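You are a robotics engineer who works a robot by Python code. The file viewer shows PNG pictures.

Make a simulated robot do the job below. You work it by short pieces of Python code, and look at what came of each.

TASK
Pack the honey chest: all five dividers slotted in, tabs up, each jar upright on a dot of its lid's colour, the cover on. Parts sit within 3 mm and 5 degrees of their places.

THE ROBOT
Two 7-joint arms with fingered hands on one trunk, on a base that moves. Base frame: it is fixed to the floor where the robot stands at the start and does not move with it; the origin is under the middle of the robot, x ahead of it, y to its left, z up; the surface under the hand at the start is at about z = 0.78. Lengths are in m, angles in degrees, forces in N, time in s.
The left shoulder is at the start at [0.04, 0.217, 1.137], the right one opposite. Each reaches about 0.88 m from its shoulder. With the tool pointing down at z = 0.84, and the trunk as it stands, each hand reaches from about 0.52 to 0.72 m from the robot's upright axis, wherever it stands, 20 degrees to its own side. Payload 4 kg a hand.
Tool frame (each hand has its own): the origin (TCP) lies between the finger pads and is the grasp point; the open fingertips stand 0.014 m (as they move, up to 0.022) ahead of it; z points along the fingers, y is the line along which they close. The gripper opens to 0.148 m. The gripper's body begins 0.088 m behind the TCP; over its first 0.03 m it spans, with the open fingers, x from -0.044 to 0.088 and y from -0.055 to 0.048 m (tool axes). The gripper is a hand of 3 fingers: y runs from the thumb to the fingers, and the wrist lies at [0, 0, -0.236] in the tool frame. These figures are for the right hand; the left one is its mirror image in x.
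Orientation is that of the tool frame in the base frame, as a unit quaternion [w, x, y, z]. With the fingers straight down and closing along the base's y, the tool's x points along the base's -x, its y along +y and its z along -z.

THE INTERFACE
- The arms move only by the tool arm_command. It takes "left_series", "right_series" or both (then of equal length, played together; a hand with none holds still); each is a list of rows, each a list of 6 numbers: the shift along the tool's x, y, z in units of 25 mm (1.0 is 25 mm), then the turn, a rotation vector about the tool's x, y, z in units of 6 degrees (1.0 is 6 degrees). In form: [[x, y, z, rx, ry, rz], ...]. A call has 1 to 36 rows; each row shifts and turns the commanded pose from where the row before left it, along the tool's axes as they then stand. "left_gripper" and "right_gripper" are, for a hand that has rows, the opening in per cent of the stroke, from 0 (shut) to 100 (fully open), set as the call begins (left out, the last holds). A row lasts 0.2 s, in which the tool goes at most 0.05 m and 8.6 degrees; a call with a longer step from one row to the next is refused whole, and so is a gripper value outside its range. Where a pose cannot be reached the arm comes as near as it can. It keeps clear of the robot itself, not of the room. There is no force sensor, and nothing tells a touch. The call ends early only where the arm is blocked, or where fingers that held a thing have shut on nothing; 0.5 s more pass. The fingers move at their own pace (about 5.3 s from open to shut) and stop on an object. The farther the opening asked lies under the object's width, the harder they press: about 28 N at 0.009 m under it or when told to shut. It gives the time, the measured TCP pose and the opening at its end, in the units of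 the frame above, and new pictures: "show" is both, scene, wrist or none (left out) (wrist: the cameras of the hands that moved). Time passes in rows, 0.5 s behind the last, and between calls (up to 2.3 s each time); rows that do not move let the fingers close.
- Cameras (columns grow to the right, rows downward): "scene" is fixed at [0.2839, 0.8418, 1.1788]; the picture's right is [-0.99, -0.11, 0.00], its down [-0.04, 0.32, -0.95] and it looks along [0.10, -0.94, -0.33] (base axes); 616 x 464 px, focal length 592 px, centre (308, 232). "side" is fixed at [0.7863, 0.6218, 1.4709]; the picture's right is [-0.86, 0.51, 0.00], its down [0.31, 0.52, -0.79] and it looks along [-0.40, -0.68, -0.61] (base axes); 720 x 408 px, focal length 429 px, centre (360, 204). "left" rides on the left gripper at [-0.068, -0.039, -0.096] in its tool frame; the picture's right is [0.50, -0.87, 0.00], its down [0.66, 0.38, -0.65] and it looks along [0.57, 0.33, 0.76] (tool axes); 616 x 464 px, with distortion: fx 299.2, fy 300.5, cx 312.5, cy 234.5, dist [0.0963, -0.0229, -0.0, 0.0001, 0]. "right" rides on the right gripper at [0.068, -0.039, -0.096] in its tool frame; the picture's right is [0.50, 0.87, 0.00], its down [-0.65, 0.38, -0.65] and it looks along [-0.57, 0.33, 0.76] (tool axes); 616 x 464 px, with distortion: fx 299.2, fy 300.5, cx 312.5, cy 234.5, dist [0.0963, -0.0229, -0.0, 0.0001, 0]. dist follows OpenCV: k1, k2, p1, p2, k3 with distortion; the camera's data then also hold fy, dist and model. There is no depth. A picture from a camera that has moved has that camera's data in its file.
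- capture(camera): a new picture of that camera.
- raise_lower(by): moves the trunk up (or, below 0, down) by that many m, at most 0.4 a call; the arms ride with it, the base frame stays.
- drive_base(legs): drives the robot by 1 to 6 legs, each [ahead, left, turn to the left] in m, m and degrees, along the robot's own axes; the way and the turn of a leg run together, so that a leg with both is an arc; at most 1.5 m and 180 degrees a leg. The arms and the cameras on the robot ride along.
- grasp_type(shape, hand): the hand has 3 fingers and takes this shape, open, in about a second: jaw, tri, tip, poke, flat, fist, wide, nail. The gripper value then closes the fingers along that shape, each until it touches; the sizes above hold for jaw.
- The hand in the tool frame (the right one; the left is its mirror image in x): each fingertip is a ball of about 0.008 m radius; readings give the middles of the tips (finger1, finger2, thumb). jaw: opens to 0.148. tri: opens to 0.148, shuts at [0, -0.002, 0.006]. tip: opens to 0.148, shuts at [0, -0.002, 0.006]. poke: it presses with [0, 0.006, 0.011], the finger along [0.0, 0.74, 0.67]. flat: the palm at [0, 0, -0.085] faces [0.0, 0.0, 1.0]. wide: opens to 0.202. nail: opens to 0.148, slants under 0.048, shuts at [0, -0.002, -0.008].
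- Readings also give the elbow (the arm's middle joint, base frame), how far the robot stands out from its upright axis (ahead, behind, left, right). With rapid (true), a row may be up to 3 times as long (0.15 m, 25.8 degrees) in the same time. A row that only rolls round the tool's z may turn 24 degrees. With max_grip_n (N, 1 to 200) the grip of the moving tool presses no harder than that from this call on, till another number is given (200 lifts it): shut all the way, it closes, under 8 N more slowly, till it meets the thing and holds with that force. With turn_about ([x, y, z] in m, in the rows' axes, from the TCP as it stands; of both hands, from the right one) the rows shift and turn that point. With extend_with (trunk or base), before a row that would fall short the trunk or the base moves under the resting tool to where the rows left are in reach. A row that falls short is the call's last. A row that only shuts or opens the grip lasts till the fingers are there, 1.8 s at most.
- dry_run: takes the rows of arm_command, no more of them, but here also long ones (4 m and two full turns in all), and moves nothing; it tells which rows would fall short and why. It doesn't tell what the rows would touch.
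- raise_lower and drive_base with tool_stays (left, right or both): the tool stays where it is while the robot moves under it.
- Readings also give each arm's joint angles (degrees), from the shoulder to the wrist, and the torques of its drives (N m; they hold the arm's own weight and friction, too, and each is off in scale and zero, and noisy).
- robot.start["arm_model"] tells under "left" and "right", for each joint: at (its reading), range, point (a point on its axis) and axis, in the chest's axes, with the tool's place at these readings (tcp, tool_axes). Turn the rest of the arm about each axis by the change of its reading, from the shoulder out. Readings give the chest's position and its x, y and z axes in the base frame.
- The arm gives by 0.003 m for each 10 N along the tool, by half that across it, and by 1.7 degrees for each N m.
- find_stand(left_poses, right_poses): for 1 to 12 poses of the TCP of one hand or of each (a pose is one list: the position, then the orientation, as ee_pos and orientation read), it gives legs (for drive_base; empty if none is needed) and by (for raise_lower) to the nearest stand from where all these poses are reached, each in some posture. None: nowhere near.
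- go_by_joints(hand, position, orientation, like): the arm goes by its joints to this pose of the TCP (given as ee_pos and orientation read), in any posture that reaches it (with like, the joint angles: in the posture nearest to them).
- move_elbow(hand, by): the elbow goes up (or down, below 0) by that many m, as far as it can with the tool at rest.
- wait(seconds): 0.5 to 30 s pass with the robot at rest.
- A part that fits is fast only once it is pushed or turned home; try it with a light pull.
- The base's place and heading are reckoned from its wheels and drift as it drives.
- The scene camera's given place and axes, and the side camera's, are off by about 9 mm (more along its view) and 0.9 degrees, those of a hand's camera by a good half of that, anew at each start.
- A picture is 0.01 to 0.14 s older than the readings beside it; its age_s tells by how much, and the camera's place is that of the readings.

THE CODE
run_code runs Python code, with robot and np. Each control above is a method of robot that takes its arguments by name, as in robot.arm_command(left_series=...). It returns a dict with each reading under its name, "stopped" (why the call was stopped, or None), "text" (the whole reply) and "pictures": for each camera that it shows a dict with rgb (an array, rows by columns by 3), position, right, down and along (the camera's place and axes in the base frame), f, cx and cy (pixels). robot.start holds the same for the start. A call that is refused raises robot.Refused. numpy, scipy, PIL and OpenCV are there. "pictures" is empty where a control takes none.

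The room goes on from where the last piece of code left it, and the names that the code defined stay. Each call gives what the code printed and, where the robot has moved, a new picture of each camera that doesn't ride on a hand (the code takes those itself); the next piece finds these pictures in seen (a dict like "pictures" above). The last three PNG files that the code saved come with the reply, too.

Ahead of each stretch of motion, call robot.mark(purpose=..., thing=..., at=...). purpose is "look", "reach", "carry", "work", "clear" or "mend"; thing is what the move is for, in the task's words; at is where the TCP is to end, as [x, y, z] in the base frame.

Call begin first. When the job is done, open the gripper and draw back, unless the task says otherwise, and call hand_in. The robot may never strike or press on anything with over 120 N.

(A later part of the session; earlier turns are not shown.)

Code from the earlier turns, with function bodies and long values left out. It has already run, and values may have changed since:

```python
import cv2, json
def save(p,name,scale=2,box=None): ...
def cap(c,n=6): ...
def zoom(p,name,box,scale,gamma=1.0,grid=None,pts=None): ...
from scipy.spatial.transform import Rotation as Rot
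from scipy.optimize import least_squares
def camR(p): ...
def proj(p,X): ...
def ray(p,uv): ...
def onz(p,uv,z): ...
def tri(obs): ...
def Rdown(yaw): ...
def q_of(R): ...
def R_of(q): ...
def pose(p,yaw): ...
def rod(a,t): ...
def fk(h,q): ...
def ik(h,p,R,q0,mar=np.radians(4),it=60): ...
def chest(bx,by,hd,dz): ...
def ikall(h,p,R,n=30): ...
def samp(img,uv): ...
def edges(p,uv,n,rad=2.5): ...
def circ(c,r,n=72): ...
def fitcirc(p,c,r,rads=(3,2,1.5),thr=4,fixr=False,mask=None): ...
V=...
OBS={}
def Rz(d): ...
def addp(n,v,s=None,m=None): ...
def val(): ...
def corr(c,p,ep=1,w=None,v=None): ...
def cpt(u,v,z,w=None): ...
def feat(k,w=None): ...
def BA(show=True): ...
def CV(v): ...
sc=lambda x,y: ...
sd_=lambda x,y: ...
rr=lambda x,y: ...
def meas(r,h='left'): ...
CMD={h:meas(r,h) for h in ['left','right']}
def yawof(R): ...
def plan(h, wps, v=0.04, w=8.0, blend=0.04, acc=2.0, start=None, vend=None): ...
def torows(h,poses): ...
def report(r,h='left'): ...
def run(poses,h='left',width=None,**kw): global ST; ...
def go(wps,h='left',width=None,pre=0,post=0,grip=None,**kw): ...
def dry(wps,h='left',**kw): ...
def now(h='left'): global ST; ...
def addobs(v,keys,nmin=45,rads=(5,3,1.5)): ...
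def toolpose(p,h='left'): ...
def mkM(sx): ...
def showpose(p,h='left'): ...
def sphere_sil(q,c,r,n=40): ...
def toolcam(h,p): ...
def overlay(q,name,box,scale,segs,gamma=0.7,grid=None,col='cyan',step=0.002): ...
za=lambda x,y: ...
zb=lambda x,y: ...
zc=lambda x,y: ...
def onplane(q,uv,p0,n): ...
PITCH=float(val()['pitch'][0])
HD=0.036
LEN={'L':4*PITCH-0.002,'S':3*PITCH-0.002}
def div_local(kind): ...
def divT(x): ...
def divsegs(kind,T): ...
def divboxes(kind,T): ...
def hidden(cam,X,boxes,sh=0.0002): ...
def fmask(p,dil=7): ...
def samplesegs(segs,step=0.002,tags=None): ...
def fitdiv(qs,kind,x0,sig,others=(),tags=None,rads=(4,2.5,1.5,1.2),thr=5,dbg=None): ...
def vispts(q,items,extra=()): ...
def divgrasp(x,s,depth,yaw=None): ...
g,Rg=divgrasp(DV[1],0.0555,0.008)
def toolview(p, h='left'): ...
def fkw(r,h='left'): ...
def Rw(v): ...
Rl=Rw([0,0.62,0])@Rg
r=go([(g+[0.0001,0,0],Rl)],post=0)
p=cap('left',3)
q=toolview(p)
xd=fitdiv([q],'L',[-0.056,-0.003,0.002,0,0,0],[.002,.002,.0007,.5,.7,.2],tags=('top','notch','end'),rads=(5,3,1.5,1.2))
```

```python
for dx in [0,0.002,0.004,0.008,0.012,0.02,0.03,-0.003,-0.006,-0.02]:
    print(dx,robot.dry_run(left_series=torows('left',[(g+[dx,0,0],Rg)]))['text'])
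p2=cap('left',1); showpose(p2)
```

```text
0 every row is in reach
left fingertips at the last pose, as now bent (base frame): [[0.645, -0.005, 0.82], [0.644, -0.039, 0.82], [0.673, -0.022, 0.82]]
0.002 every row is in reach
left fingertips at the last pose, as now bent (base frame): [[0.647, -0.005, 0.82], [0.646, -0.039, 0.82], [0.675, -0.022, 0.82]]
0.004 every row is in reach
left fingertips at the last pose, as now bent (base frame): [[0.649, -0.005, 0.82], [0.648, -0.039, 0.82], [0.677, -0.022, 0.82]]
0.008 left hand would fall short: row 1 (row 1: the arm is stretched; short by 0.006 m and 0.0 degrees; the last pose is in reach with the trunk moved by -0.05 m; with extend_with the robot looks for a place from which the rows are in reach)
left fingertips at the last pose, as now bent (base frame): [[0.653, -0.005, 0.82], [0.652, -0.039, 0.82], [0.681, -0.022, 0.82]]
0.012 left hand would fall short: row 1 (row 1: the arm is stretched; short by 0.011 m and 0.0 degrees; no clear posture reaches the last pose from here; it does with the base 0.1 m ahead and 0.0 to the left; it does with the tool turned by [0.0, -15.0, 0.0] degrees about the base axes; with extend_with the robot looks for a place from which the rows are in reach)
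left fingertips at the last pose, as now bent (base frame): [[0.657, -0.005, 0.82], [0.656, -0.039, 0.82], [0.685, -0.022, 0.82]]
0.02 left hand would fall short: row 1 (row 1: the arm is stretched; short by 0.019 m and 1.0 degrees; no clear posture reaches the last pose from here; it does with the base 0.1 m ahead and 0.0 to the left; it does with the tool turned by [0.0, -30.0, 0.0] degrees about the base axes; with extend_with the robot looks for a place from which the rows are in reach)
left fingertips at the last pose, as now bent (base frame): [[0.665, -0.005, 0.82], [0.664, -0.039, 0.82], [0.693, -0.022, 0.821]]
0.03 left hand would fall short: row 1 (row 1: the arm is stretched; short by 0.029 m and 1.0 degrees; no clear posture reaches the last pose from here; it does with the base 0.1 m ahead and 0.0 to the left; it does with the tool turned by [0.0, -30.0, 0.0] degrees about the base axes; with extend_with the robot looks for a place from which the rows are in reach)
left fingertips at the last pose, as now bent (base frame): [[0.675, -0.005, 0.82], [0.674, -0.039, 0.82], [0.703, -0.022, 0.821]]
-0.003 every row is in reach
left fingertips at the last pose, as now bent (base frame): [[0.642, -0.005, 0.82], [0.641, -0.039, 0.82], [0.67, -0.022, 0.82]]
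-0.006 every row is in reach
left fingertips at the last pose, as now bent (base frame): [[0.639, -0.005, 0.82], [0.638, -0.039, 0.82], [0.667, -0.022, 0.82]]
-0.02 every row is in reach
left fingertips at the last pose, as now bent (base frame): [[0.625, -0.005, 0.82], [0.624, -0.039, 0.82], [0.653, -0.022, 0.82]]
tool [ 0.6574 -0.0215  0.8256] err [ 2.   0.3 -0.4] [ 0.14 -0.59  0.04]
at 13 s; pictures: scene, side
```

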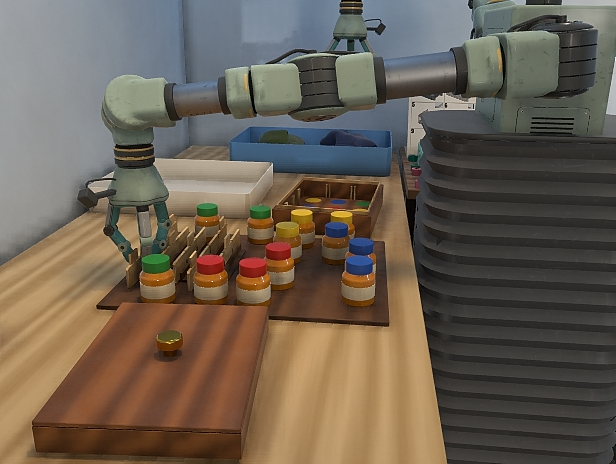

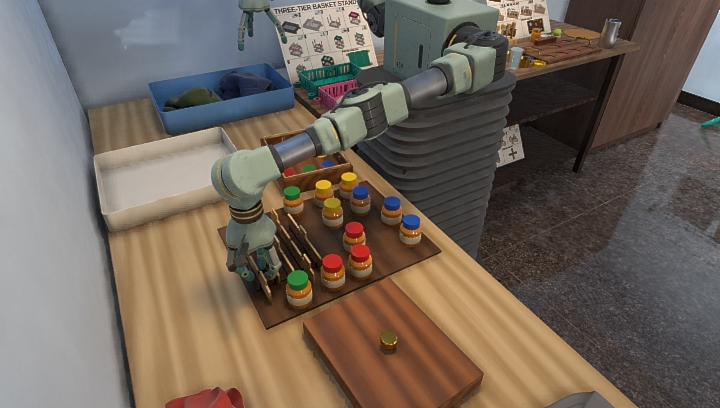

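```python
r=go([(g+[-0.0012,0,0],Rl)],post=4,width=0,grip=20)
print(r['left_fingertips'])
p=cap('left',3); showpose(p)
q=toolview(p); xd=fitdiv([q],'L',[-0.056,-0.003,0.0017,0,0,0],[.002,.002,.0007,1,2,.5],tags=('top','notch','end'),rads=(5,3,1.5,1.2))
zoom(q,'a.png',(120,0,460,440),2.5,0.7,None,vispts(q,[('L',xd)]))
```

```text
t 14.2 pos [ 0.6547 -0.021   0.8275] err mm [0.5 0.8 1.5] deg [-0.24 -0.54  0.11] w 0.0028 stop None
   q [85.4, 17.7, -101.0, 22.0, -109.3, 97.3, -25.1] tq [22.55, -0.3, 1.75, -2.12, -0.31, 0.24, 0.04] trunk 1.1371
[[-0.0047, 0.0039, 0.0047], [0.0046, 0.0037, 0.0054], [0.0001, -0.0103, 0.0059]]
tool [ 0.6546 -0.0217  0.8264] err [0.5 0.1 0.5] [-0.27 -0.46  0.12]
L x [-0.0554 -0.0028  0.0013  0.0213 -0.7062 -0.7509] sd [0.05 0.12 0.32 0.08 0.74 0.21] n 158 inl 148 rms 0.24
at 14 s; pictures: scene, side, a.png
```

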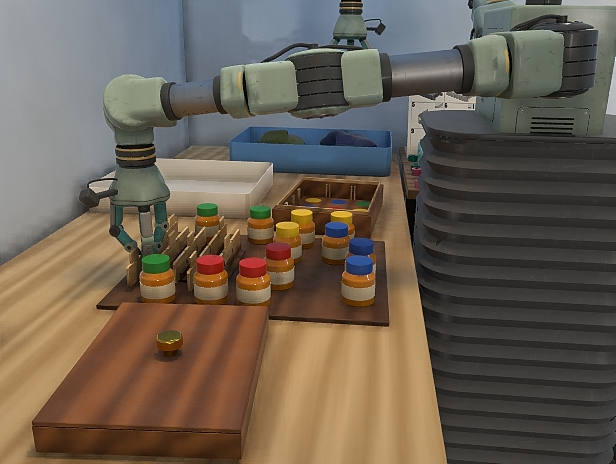

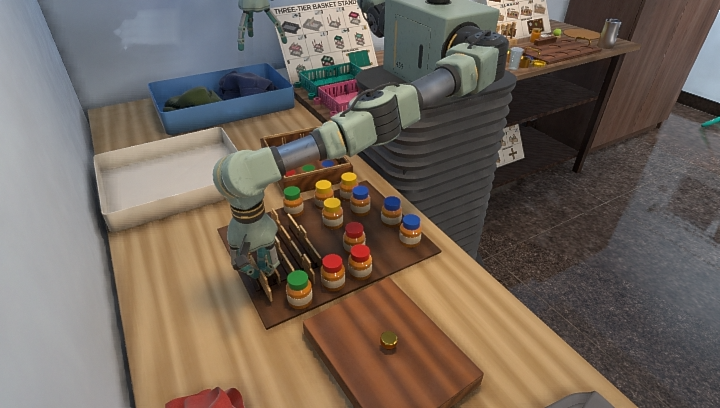

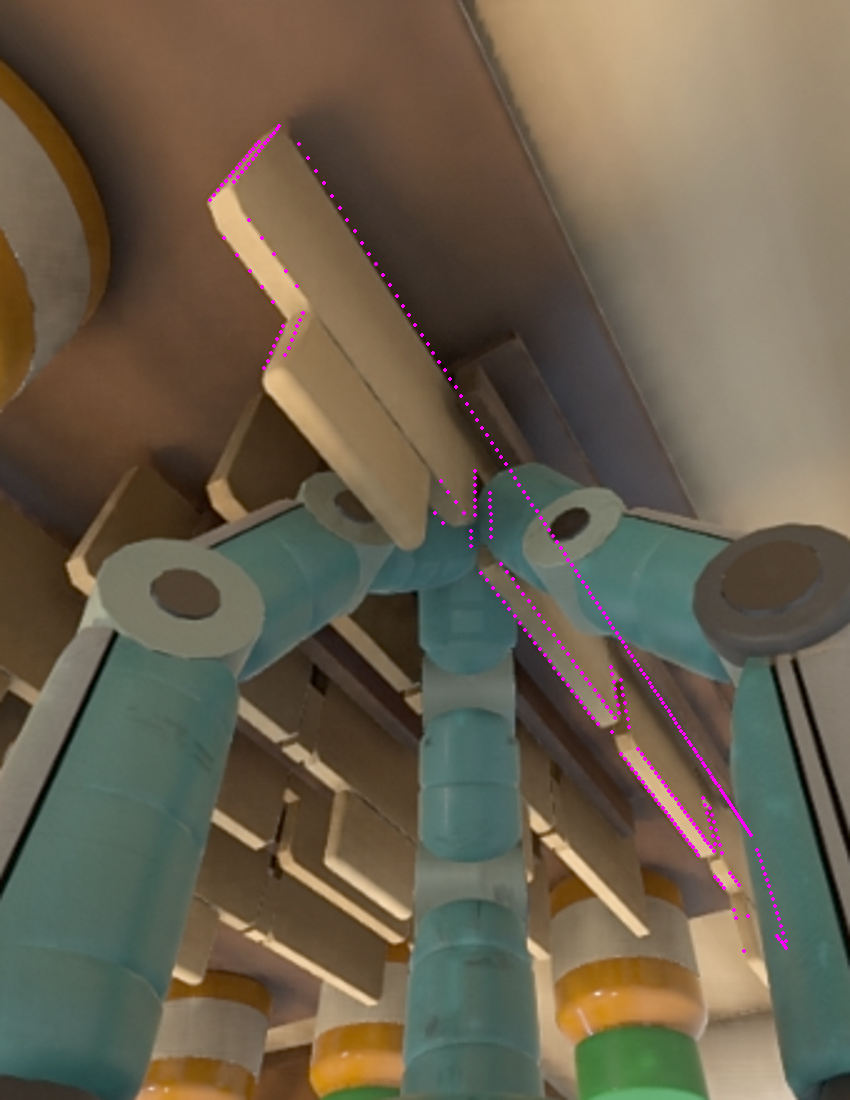

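```python
W=val(); CY=float(np.degrees(W['chest'][2])); ZF=float(W['zdot'][0])
tgt=cpt(PITCH/2-0.003,0.0555,ZF+HD-0.002); print(tgt,CY)
robot.mark(purpose='carry',thing='first long divider',at=tgt.tolist())
r=go([(g+[-0.0012,0,0.04],Rg,0.015),(g+[-0.012,-0.008,0.088],Rg,0.025)],blend=0.015)
p=cap('left',3); showpose(p)
q=toolview(p); xd=fitdiv([q],'L',xd,[.002,.002,.002,1,2,1.5],tags=('top','notch','end','bot'),rads=(5,3,1.5,1.2))
zoom(q,'a.png',(120,0,460,440),2.5,0.7,None,vispts(q,[('L',xd)]))
```

```text
[ 0.4095 -0.3666  0.8232] -6.049093236575789
t 16.1 pos [ 0.6421 -0.0298  0.9125] err mm [-1.3  0.  -1.5] deg [-0.16 -0.32  0.11] w 0.0023 stop None
   q [95.3, 25.2, -103.1, 41.3, -111.2, 103.9, -16.7] tq [22.16, -1.33, 3.31, -2.72, -0.22, 0.16, -0.04] trunk 1.1371
tool [ 0.6417 -0.0288  0.9121] err [-1.6  1.  -1.9] [-0.13 -0.22  0.12]
L x [-0.0555 -0.0034  0.0009  0.4656  2.7247 -1.5257] sd [0.05 0.11 0.27 0.07 0.11 0.18] n 234 inl 218 rms 0.26
at 16 s; pictures: scene, side, a.png
```

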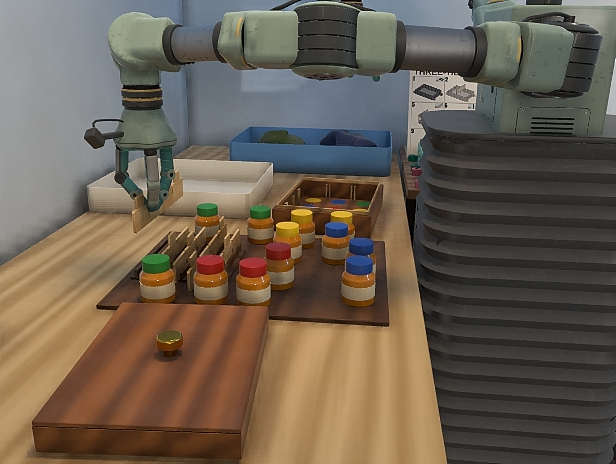

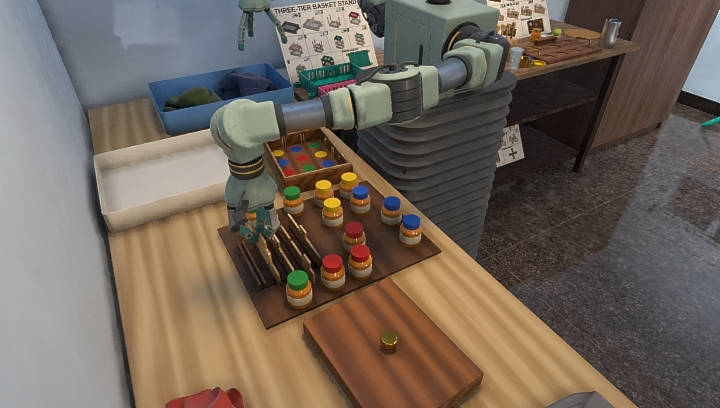

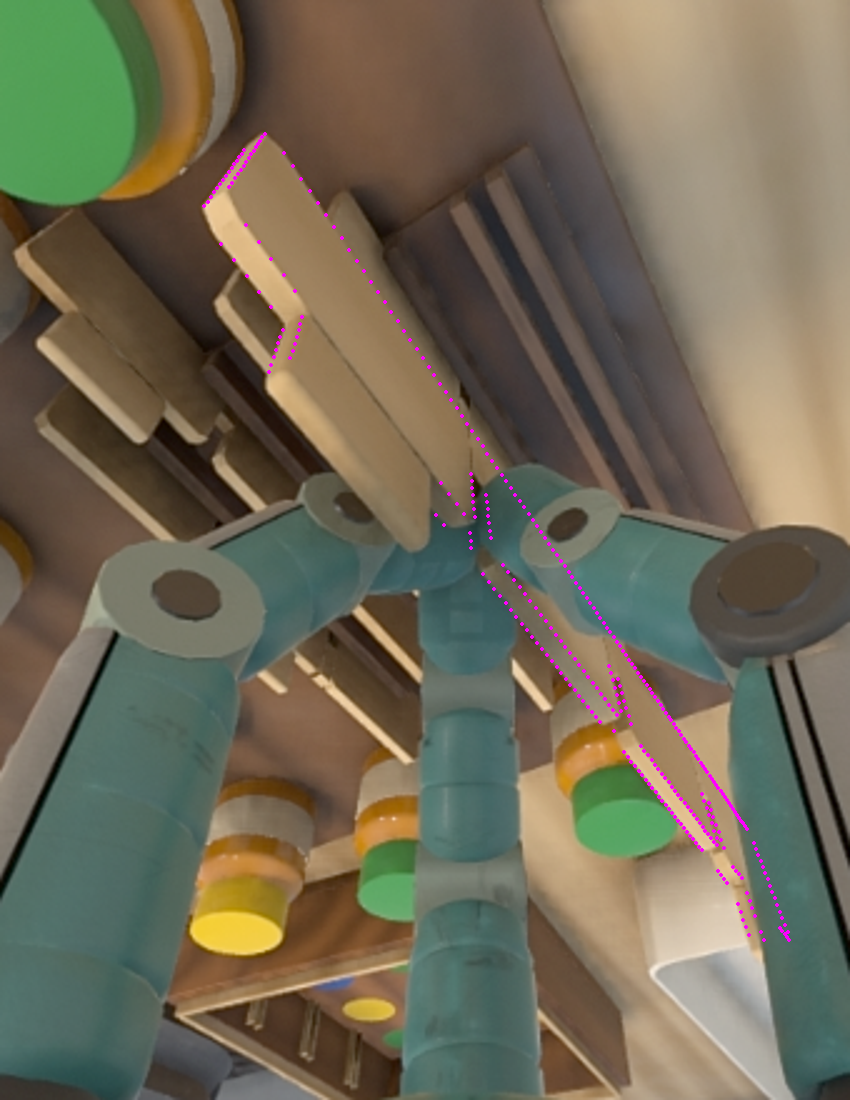

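```python
F=np.diag([-1.,1,-1])
def handfor(xd,t,Rt):
    td,Rd=divT(xd); td=F@td; Rd=F@Rd; R=Rt@Rd.T; return t-R@td,R
hp,hR=handfor(xd,cpt(PITCH/2,0,0.848+HD),Rz(CY+90)); print(hp,hR[:,2])
wps=[((0.50,-0.26,0.918),Rw(np.degrees(Rot.from_matrix(hR@Rg.T).as_rotvec())*0.7)@Rg),(hp+[0,0,0.028],hR),(hp,hR,0.02)]
dry(wps)
r=go(wps)
p=cap('left',6); showpose(p); V['l4']=('left',p,1)
q=toolview(p); xd=fitdiv([q],'L',xd,[.002,.002,.002,1,2,1.5],tags=('top','notch','end','bot'),rads=(5,3,1.5,1.2))
zoom(q,'a.png',(0,0,616,464),2.2,0.7,None,vispts(q,[('L',xd)]))
pr=cap('right',6); zoom(pr,'b.png',(380,60,616,330),4,0.7)
ps=cap('scene',3); zoom(ps,'c.png',(250,120,400,250),7,0.7)
```

```text
[ 0.4096 -0.3666  0.8814] [ 0.0445 -0.0315 -0.9985]
14 rows: every row is in reach
left fingertips at the last pose, as now bent (base frame): [[0.405, -0.362, 0.877], [0.403, -0.372, 0.876], [0.418, -0.368, 0.875]]
t 20.1 pos [ 0.4063 -0.367   0.8811] err mm [-3.3 -0.4 -0.3] deg [-0.3  -0.09  0.22] w 0.0023 stop None
   q [89.2, 10.0, -93.6, 104.1, -126.5, 102.1, 56.5] tq [18.04, -1.04, 5.36, -1.51, -0.26, -0.14, -0.06] trunk 1.1421
tool [ 0.407  -0.3676  0.8794] err [-2.6 -1.  -2.1] [-0.31 -0.31  0.21]
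L x [-0.0555 -0.0035  0.0008  0.5537  3.1984 -1.5557] sd [0.05 0.11 0.28 0.07 0.1  0.19] n 221 inl 203 rms 0.25
at 20 s; pictures: scene, side, a.png, b.png, c.png
```

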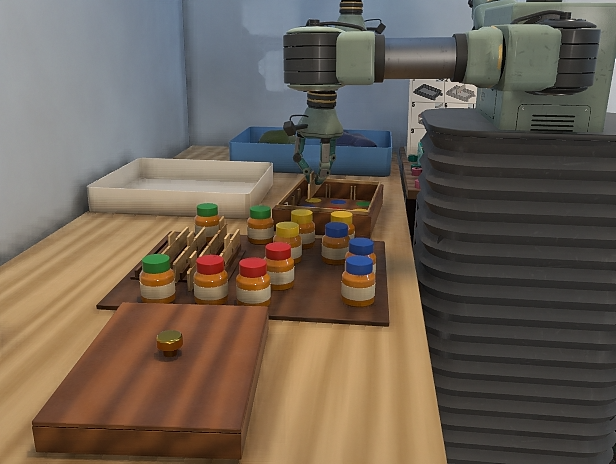

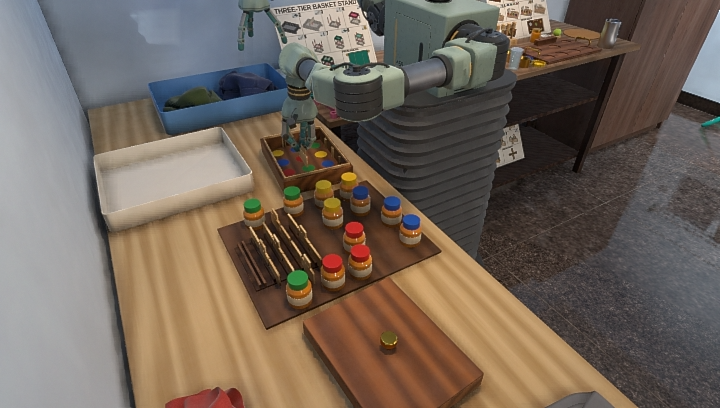

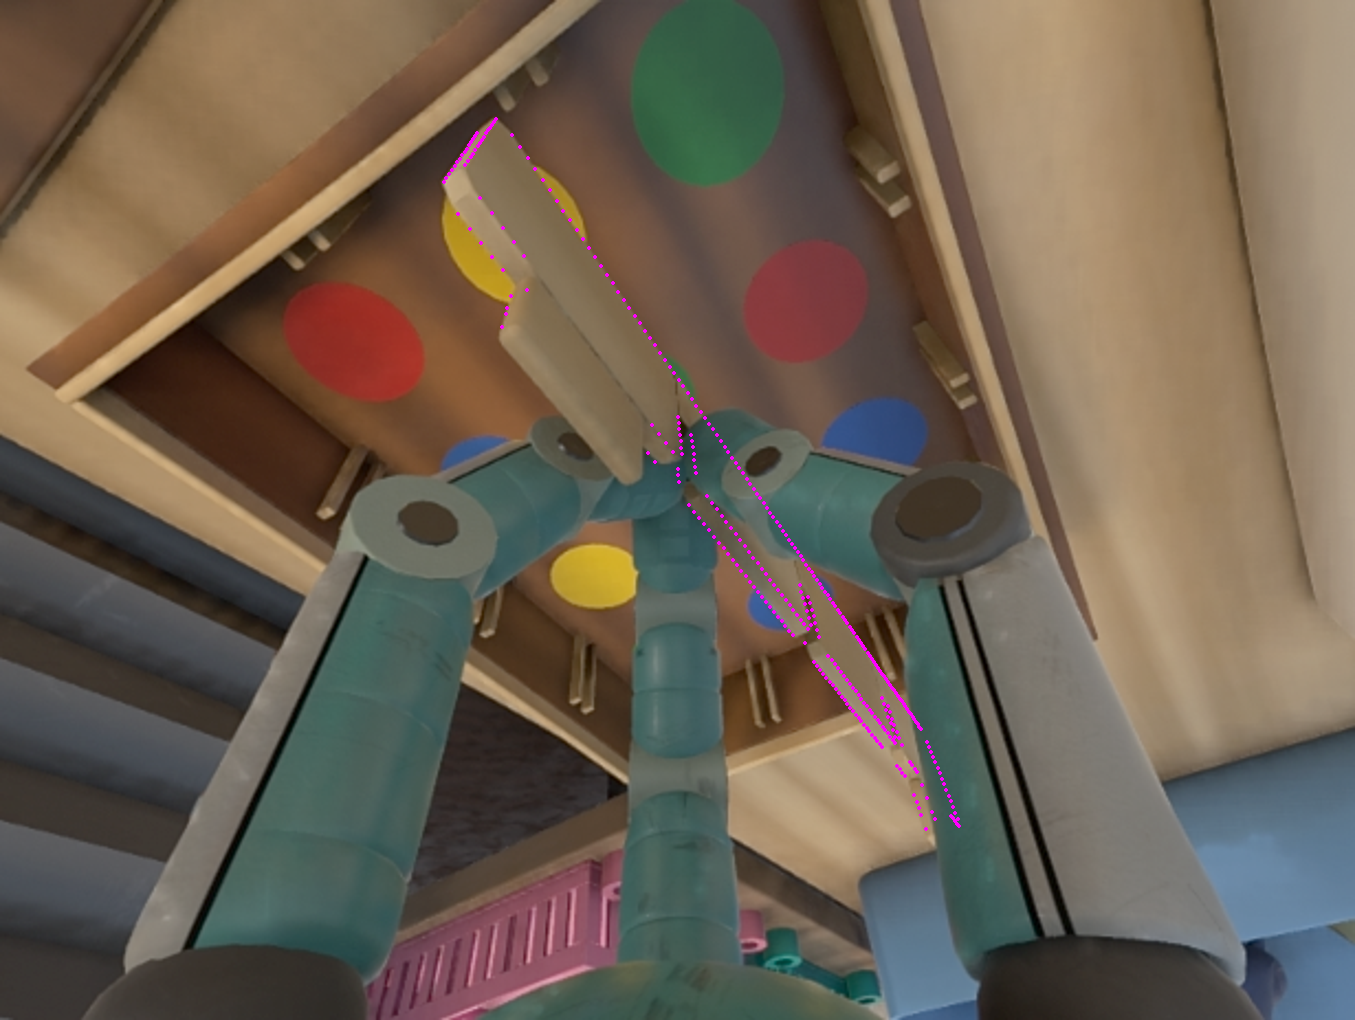

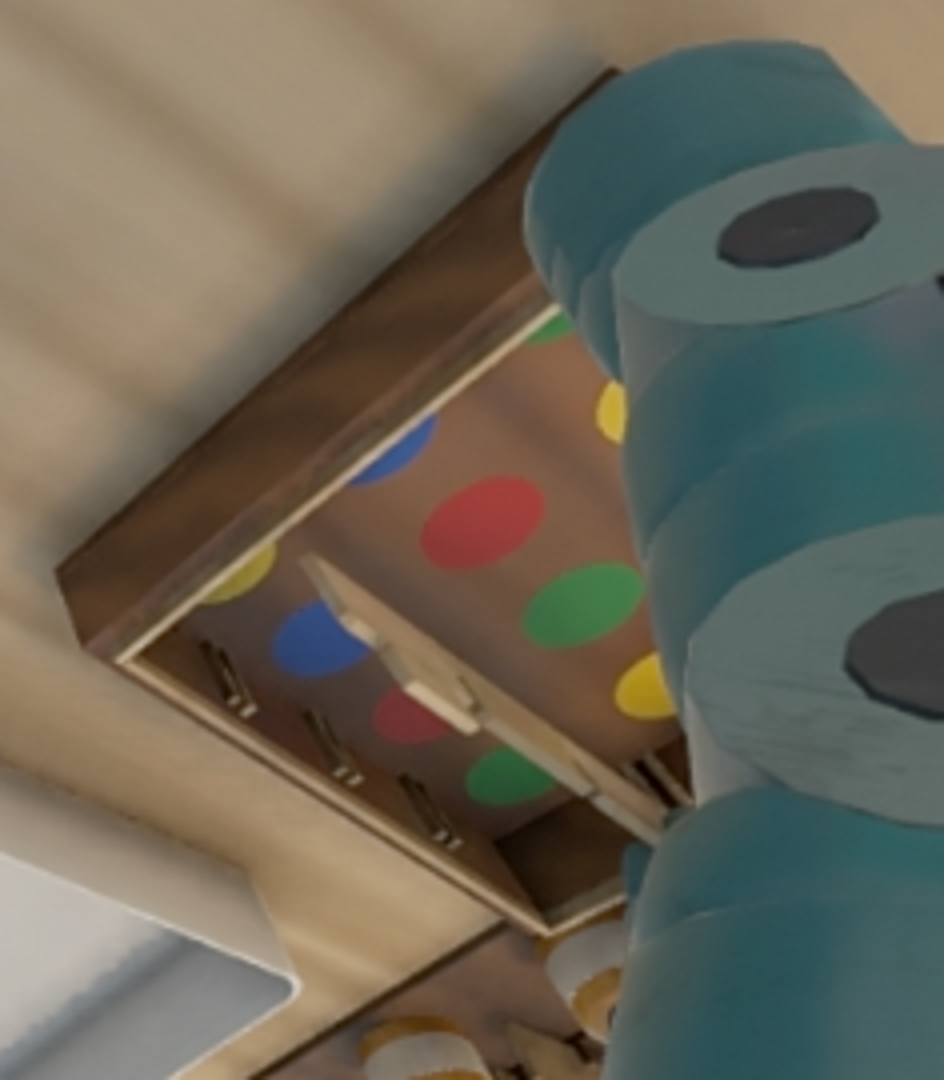

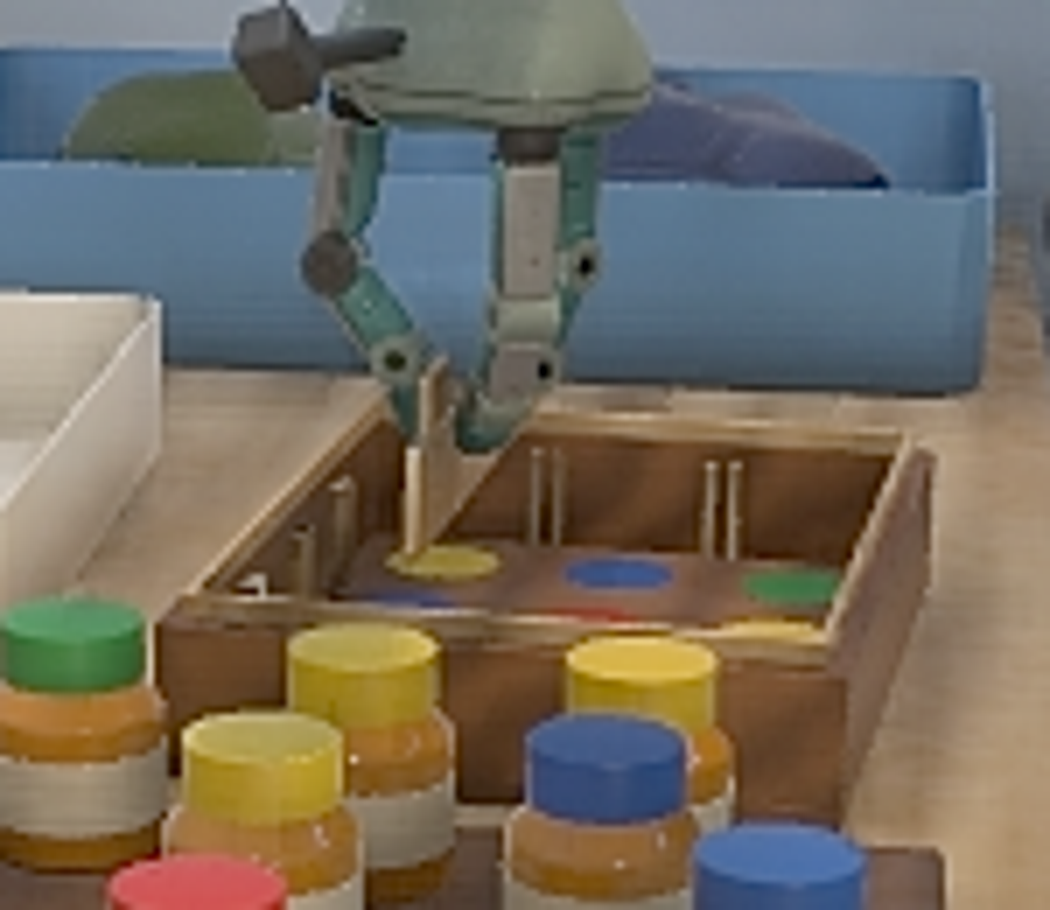

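```python
V['r2']=('right',pr,1)
addobs('l4',['d23','d22','d03','d01','d21','d10'],nmin=36,rads=(6,3,1.5)); addobs('r2',['d11','d12','d21','d23','d13','G1'],nmin=40)
BA(2)
za=lambda x,y:(x/2.2-.5,y/2.2-.5)
def cloc(X): return (np.atleast_2d(X)-cpt(0,0,0))@Rz(np.degrees(val()['chest'][2]))
# rib tops and rim corners
T_={'ribA':[('l4',za(576,703)),('l1',(300+1018/8-.5,130+238/8-.5))],
'ribB':[('l4',za(587,707)),('l1',(300+1076/8-.5,130+215/8-.5))],
'ribC':[('l4',za(326,513)),('l1',(300+245/8-.5,130+535/8-.5)),('l2',(100+437/3.5-.5,110+628/3.5-.5))],
'ribD':[('l4',za(760,722)),('l1',(420+635/10-.5,868/10-.5)),('l2',(100+879/3.5-.5,110+795/3.5-.5))],
'ribE':[('l4',za(775,718)),('l1',(420+630/10-.5,785/10-.5)),('l2',(100+894/3.5-.5,110+788/3.5-.5))],
'outer':[('l4',za(27,369)),('l2',(100+232/3.5-.5,110+551/3.5-.5)),('r0',(140+1312/3.5-.5,190/3.5-.5))],
'lip':[('l4',za(64,396)),('l2',(100+263/3.5-.5,110+573/3.5-.5)),('r0',(140+1280/3.5-.5,206/3.5-.5))]}
for k,o in T_.items():
    X,e=tri([(CV(v),np.array(u)) for v,u in o]); print(k,cloc(X),e)
zoom(p,'a.png',(110,0,290,130),7,0.7); zoom(p,'b.png',(360,30,470,200),6,0.7)
```

```text
d23 d mm [0.7 0.4] r 18.83 62 0.11 
d22 d mm [0.8 0.7] r 18.89 72 0.12 
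d03 d mm [1.6 0.3] r 18.82 72 0.1 
d01 d mm [1.8 1.1] r 18.89 59 0.13 
d21 d mm [0.9 0.9] r 18.96 45 0.1 
d10 d mm [0.  1.8] r 17.57 37 0.31 
d11 d mm [ 2.  -0.9] r 18.93 72 0.1 
d12 d mm [ 2.1 -0.8] r 18.73 72 0.13 
d21 d mm [ 0.7 -0.6] r 20.0 47 0.23 
d23 d mm [ 0.4 -0.3] r 20.4 50 0.24 
d13 d mm [ 1.5 -0.4] r 19.6 35 0.08 rej
G1 d mm [ 1.6 -0.8] r 19.93 62 0.15 
scene 13 rms 0.07 max 0.14 R2
side 21 rms 0.13 max 0.50 d21
r0 14 rms 0.06 max 0.15 d23
l0 7 rms 0.04 max 0.08 R3
l1 15 rms 0.05 max 0.12 B1
r1 5 rms 0.04 max 0.08 d11
l2 9 rms 0.08 max 0.17 d22
l3 5 rms 0.05 max 0.09 d00
l4 6 rms 0.36 max 1.20 d10
r2 5 rms 0.36 max 0.83 d23
m_scene [-0.0133  0.0008 -0.001   0.0006  0.0062 -0.0122] +- [0.0023 0.0032 0.0034 0.0012 0.0021 0.0012]
i_scene [-0.0003 -0.     -0.0328 -0.0106  0.    ] +- [0.002  0.0001 0.4982 0.4987 0.0001]
m_side [-0.0022  0.0001 -0.0055  0.0058 -0.0058 -0.0092] +- [0.0022 0.0028 0.0039 0.0016 0.0021 0.0018]
i_side [ 0.0014 -0.      0.1398  0.1338  0.    ] +- [0.0021 0.0001 0.5018 0.503  0.0001]
m_left [ 0.0007  0.0004 -0.0089 -0.0016  0.0007  0.0064] +- [0.0007 0.0023 0.0026 0.0023 0.0018 0.0017]
i_left [ 0.0003  0.0004 -0.2     0.7968 -0.0011] +- [0.0025 0.0016 0.3201 0.6656 0.0021]
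m_right [ 0.0017 -0.0001  0.0094 -0.0067  0.0037 -0.0003] +- [0.0016 0.0022 0.0032 0.0026 0.0025 0.0021]
i_right [-0.0007 -0.0003  0.2764  0.2291 -0.0001] +- [0.0034 0.0016 0.4236 0.8531 0.0024]
odo [ 0.0006 -0.002   0.0006] +- [0.0009 0.0012 0.0016]
chest [ 0.3766 -0.4186 -0.1044] +- [0.0006 0.0007 0.0019]
pitch [0.061] +- [0.0001]
zdot [0.7891] +- [0.0033]
zlid [0.8546] +- [0.0033]
G1 [ 0.6027 -0.2145] +- [0.0007 0.0008]
G2 [ 0.4994 -0.2151] +- [0.0006 0.0007]
G3 [0.6036 0.0619] +- [0.0009 0.0011]
Y1 [ 0.4186 -0.2015] +- [0.0005 0.0006]
Y2 [ 0.3444 -0.2014] +- [0.0005 0.0007]
Y3 [ 0.4343 -0.1221] +- [0.0006 0.0007]
B1 [ 0.3492 -0.133 ] +- [0.0006 0.0007]
B2 [ 0.3049 -0.0559] +- [0.0007 0.0009]
B3 [0.3059 0.0256] +- [0.0008 0.0009]
R1 [ 0.4335 -0.0148] +- [0.0007 0.0008]
R2 [0.4594 0.0565] +- [0.0008 0.0009]
R3 [0.5241 0.0546] +- [0.0008 0.001 ]
v_l0 [-0.0001 -0.0002 -0.0005 -0.0008  0.0004 -0.0004] +- [0.0005 0.0005 0.0004 0.0016 0.0016 0.0015]
v_r0 [ 0.0001  0.0002 -0.0005  0.0004 -0.0003  0.0001] +- [0.0005 0.0005 0.0005 0.0013 0.0015 0.0014]
v_l1 [ 0.0001  0.0002 -0.0001  0.0001 -0.0005 -0.0001] +- [0.0005 0.0005 0.0004 0.0013 0.0014 0.001 ]
v_r1 [ 0.0004 -0.     -0.0001 -0.0004 -0.0014 -0.0004] +- [0.0005 0.0004 0.0005 0.0013 0.0016 0.0013]
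v_l2 [ 0.0001 -0.0002  0.0001 -0.0007  0.0006  0.0008] +- [0.0003 0.0003 0.0004 0.0013 0.0013 0.001 ]
v_l3 [-0.      0.0004 -0.0001  0.0001 -0.0013 -0.0008] +- [0.0005 0.0005 0.0004 0.0012 0.0014 0.001 ]
v_l4 [-0.0002 -0.0001  0.0007  0.0006  0.0014  0.0003] +- [0.0004 0.0004 0.0004 0.0013 0.0015 0.001 ]
v_r2 [-0.0005 -0.0001  0.0005  0.0003  0.0015  0.0004] +- [0.0005 0.0005 0.0005 0.0013 0.0016 0.0013]
ribA [[-0.0887 -0.0568  0.8235]] [[-0.2, 0.2], [-0.0, -0.2]]
ribB [[-0.0901 -0.0655  0.8205]] [[-0.6, 0.4], [-0.0, -0.6]]
ribC [[-0.0892  0.065   0.8227]] [[-0.2, 0.8], [-0.1, -0.4], [-0.2, -0.2]]
ribD [[-0.0347 -0.1194  0.8214]] [[-0.3, 0.7], [-0.1, -0.1], [0.2, -0.4]]
ribE [[-0.027  -0.1192  0.8216]] [[-0.1, 0.0], [-0.1, 0.5], [0.3, -0.1]]
outer [[-0.1017  0.1317  0.8276]] [[0.4, -0.2], [-0.1, 0.1], [0.1, -0.0]]
lip [[-0.0938  0.1237  0.8355]] [[1.1, 0.3], [-0.5, 0.0], [-0.1, 0.1]]
at 20 s; pictures: a.png, b.png
```

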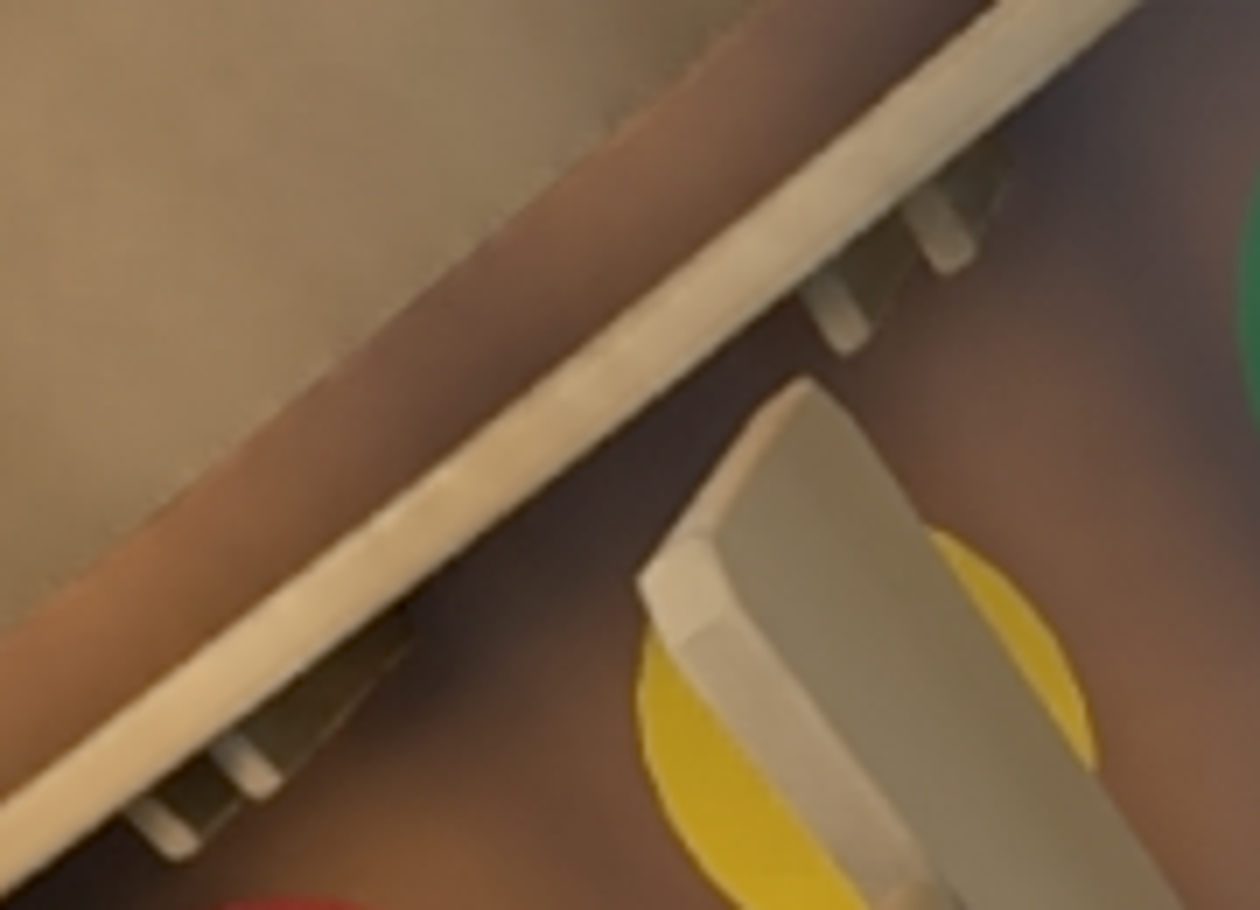

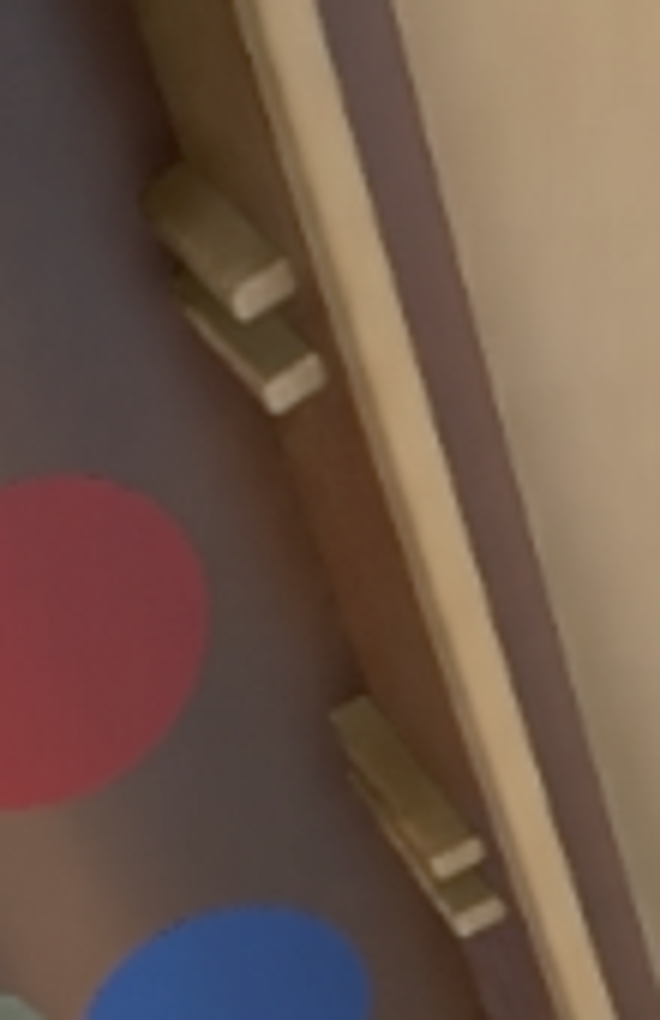

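```python
for k in [('l4','d10'),('r2','d21'),('r2','d23')]: OBS.pop(k)
BA(False); W=val(); CY=float(np.degrees(W['chest'][2])); ZF=float(W['zdot'][0]); PITCH=float(W['pitch'][0]); print(W['chest'],CY,ZF,PITCH,W['zlid'],W['m_left'],W['i_left'])
CD=dict(wi=0.0,lt=0.003,zl=0.8355,wo=0.010,zo=0.8275,rc=0.0039,rt=0.002,rd=0.005,zr=0.822)
def chest_local(D=None):
    D=D or CD; a,b=1.5*PITCH,2*PITCH; segs=[];boxes=[]
    for e,z,t in [(D['wi'],D['zl'],'lipi'),(D['wi']+D['lt'],D['zl'],'lipo'),(D['wo'],D['zo'],'out')]:
        c=[np.array([sx*(a+e),sy*(b+e),z]) for sx,sy in[(1,1),(-1,1),(-1,-1),(1,-1)]]
        for i in range(4):
            for k in range(10): segs.append((c[i]+(c[i-1]-c[i])*(.03+.094*k),c[i]+(c[i-1]-c[i])*(.03+.094*(k+1)),t))
    for ax,half,pos in [(0,a,[-PITCH,0,PITCH]),(1,b,[-PITCH/2,PITCH/2])]:
        for sg in(-1,1):
            mk=lambda w,s,z:np.array([sg*w,s,z] if ax==0 else [s,sg*w,z]); oh=(b if ax==0 else a)
            for e,z in[(D['wi']+D['lt'],D['zl']),(D['wo'],D['zo'])]:
                p1,p2=mk(half+D['wi'],-oh-e,.78),mk(half+e,oh+e,z); boxes.append((np.minimum(p1,p2),np.maximum(p1,p2)))
            for s0 in pos:
                for c in(-1,1):
                    s=s0+c*D['rc']; p1,p2=mk(half-D['rd'],s-D['rt']/2,ZF),mk(half+.001,s+D['rt']/2,D['zr']); boxes.append((np.minimum(p1,p2),np.maximum(p1,p2)))
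                    for t in(-.5,.5):
                        segs.append((mk(half-D['rd']+.001,s+t*D['rt'],D['zr']),mk(half-.0005,s+t*D['rt'],D['zr']),'rib'))
    return segs,boxes
def nsamp(segs,n=3):
    P=[];Dd=[];G=[]
    for a,b,t in segs:
        for u in (np.arange(n)+.5)/n: P.append(a+u*(b-a)); Dd.append((b-a)/np.linalg.norm(b-a)); G.append(t)
    return np.array(P),np.array(Dd),np.array(G)
def CT(): return cpt(0,0,0),Rz(CY)
def chestboxes(): return [(CT(),lo,hi) for lo,hi in chest_local()[1]]
def measure_pts(q,X,Dw,boxes,rad,thr=5):
    c=(X-q['position'])@camR(q); vis=(c[:,2]>0.03)&(np.hypot(c[:,0],c[:,1])<1.4*c[:,2])&~hidden(q['position'],X,boxes)
    uv=proj(q,X); t=proj(q,X+1e-4*Dw)-uv; n=np.c_[t[:,1],-t[:,0]]; n/=np.linalg.norm(n,axis=1)[:,None]
    e,g=edges(q,uv,n,rad); ok=vis&(g>thr)
    if 'dist' in q:
        if 'fm' not in q: q['fm']=fmask(q)
        ui=np.clip(uv.round().astype(int),0,[615,463]); ok&=~q['fm'][ui[:,1],ui[:,0]]
    return ok,e,n
def fmask(p,dil=7):
    a=cv2.GaussianBlur(p['rgb'].astype(np.float32),(0,0),1); R_,G_,B_=a[...,0],a[...,1],a[...,2]
    m=((R_-B_)/(R_+B_+1)<0.075)&(np.abs(G_-B_)/(G_+B_+1)<0.09)
    m=cv2.morphologyEx(m.astype(np.uint8),cv2.MORPH_OPEN,np.ones((5,5))); m=cv2.morphologyEx(m,cv2.MORPH_CLOSE,np.ones((9,9))); m[:60]=0
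    return cv2.dilate(m,np.ones((dil,dil)))>0
rob=lambda r:np.sign(r)*0.5*np.sqrt(np.log1p((r/0.5)**2))
qs=[CV(v) for v in['l1','l2','l4','r0']]; keys=['wi','lt','zl','wo','zo','rc','rt','zr']
for rad in(2,1.5,1.2):
    P_,D_,G_=nsamp(chest_local()[0]); T=CT(); data=[(q,)+measure_pts(q,T[0]+P_@T[1].T,D_@T[1].T,chestboxes(),rad) for q in qs]
    def f(x):
        P_=nsamp(chest_local({**CD,**dict(zip(keys,x))})[0])[0]; X=T[0]+P_@T[1].T
        return np.concatenate([rob(((proj(q,X[ok])-e[ok])*n[ok]).sum(1)) for q,ok,e,n in data])
    s=least_squares(f,[CD[k] for k in keys],x_scale=1e-3); CD.update(zip(keys,s.x))
print({k:round(float(v)*1e3,2) for k,v in CD.items()},np.sqrt((s.fun**2).mean()))
def worlddiv(q,xd):
    # divider pose in the world from its pose in the tool view and a world camera
    qt=toolview(q); R=camR(q)@camR(qt).T; t,Rd=divT(xd); t=q['position']+R@(t-qt['position']); e=Rot.from_matrix(R@Rd).as_euler('ZYX',degrees=True); return np.r_[t,e[0],e[2],e[1]]
def ends(kind,x):
    t,R=divT(x); h=LEN[kind]/2
    for nm,z in[('top',0),('bot',-HD)]: print(nm,(cloc(np.array([t+R@[s,0,z] for s in(-h,h)]))*1e3).round(1).tolist())
xw=worlddiv(CV('l4'),xd); print(xw); ends('L',xw)
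xw2=fitdiv([CV('l4'),CV('r2'),corr('scene',ps)],'L',xw,[.002,.002,.002,1,2,1.5],tags=('top','notch','end','bot'),rads=(1.5,1.2)); ends('L',xw2)
overlay(CV('l4'),'a.png',(0,0,520,400),2.6,[(T[0]+T[1]@a,T[0]+T[1]@b) for a,b,t in chest_local()[0]],step=.004)
q=CV('r2'); zoom(q,'b.png',(440,180,560,290),9,0.7,None,vispts(q,[('L',xw)]))
q=corr('scene',ps); zoom(q,'c.png',(290,160,340,210),18,0.7,None,vispts(q,[('L',xw)]))
```

```text
[ 0.3765 -0.4188 -0.1052] -6.0265698739307645 0.7889955551048805 0.061030393658191726 [0.8546] [ 0.0008  0.0005 -0.0089 -0.0012  0.0009  0.007 ] [ 0.0001 -0.0001  0.0171  0.6565 -0.0008]
{'wi': 0.07, 'lt': 3.4, 'zl': 836.19, 'wo': 10.01, 'zo': 827.58, 'rc': 4.08, 'rt': 2.96, 'rd': 5.0, 'zr': 822.4} 0.23916496979018415
[ 0.4041 -0.4233  0.8828 84.2137  0.2463  0.2468]
top [[28.4, -122.7, 883.3], [27.4, 119.5, 882.3]]
bot [[28.2, -122.9, 847.3], [27.2, 119.4, 846.3]]
L x [ 0.4046 -0.4233  0.8844 84.2794  0.1354  0.2879] sd [0.05 0.04 0.12 0.03 0.1  0.1 ] n 713 inl 545 rms 0.43
top [[29.0, -122.7, 885.0], [27.7, 119.6, 883.8]]
bot [[28.9, -122.9, 849.0], [27.6, 119.4, 847.8]]
at 20 s; pictures: a.png, b.png, c.png
```

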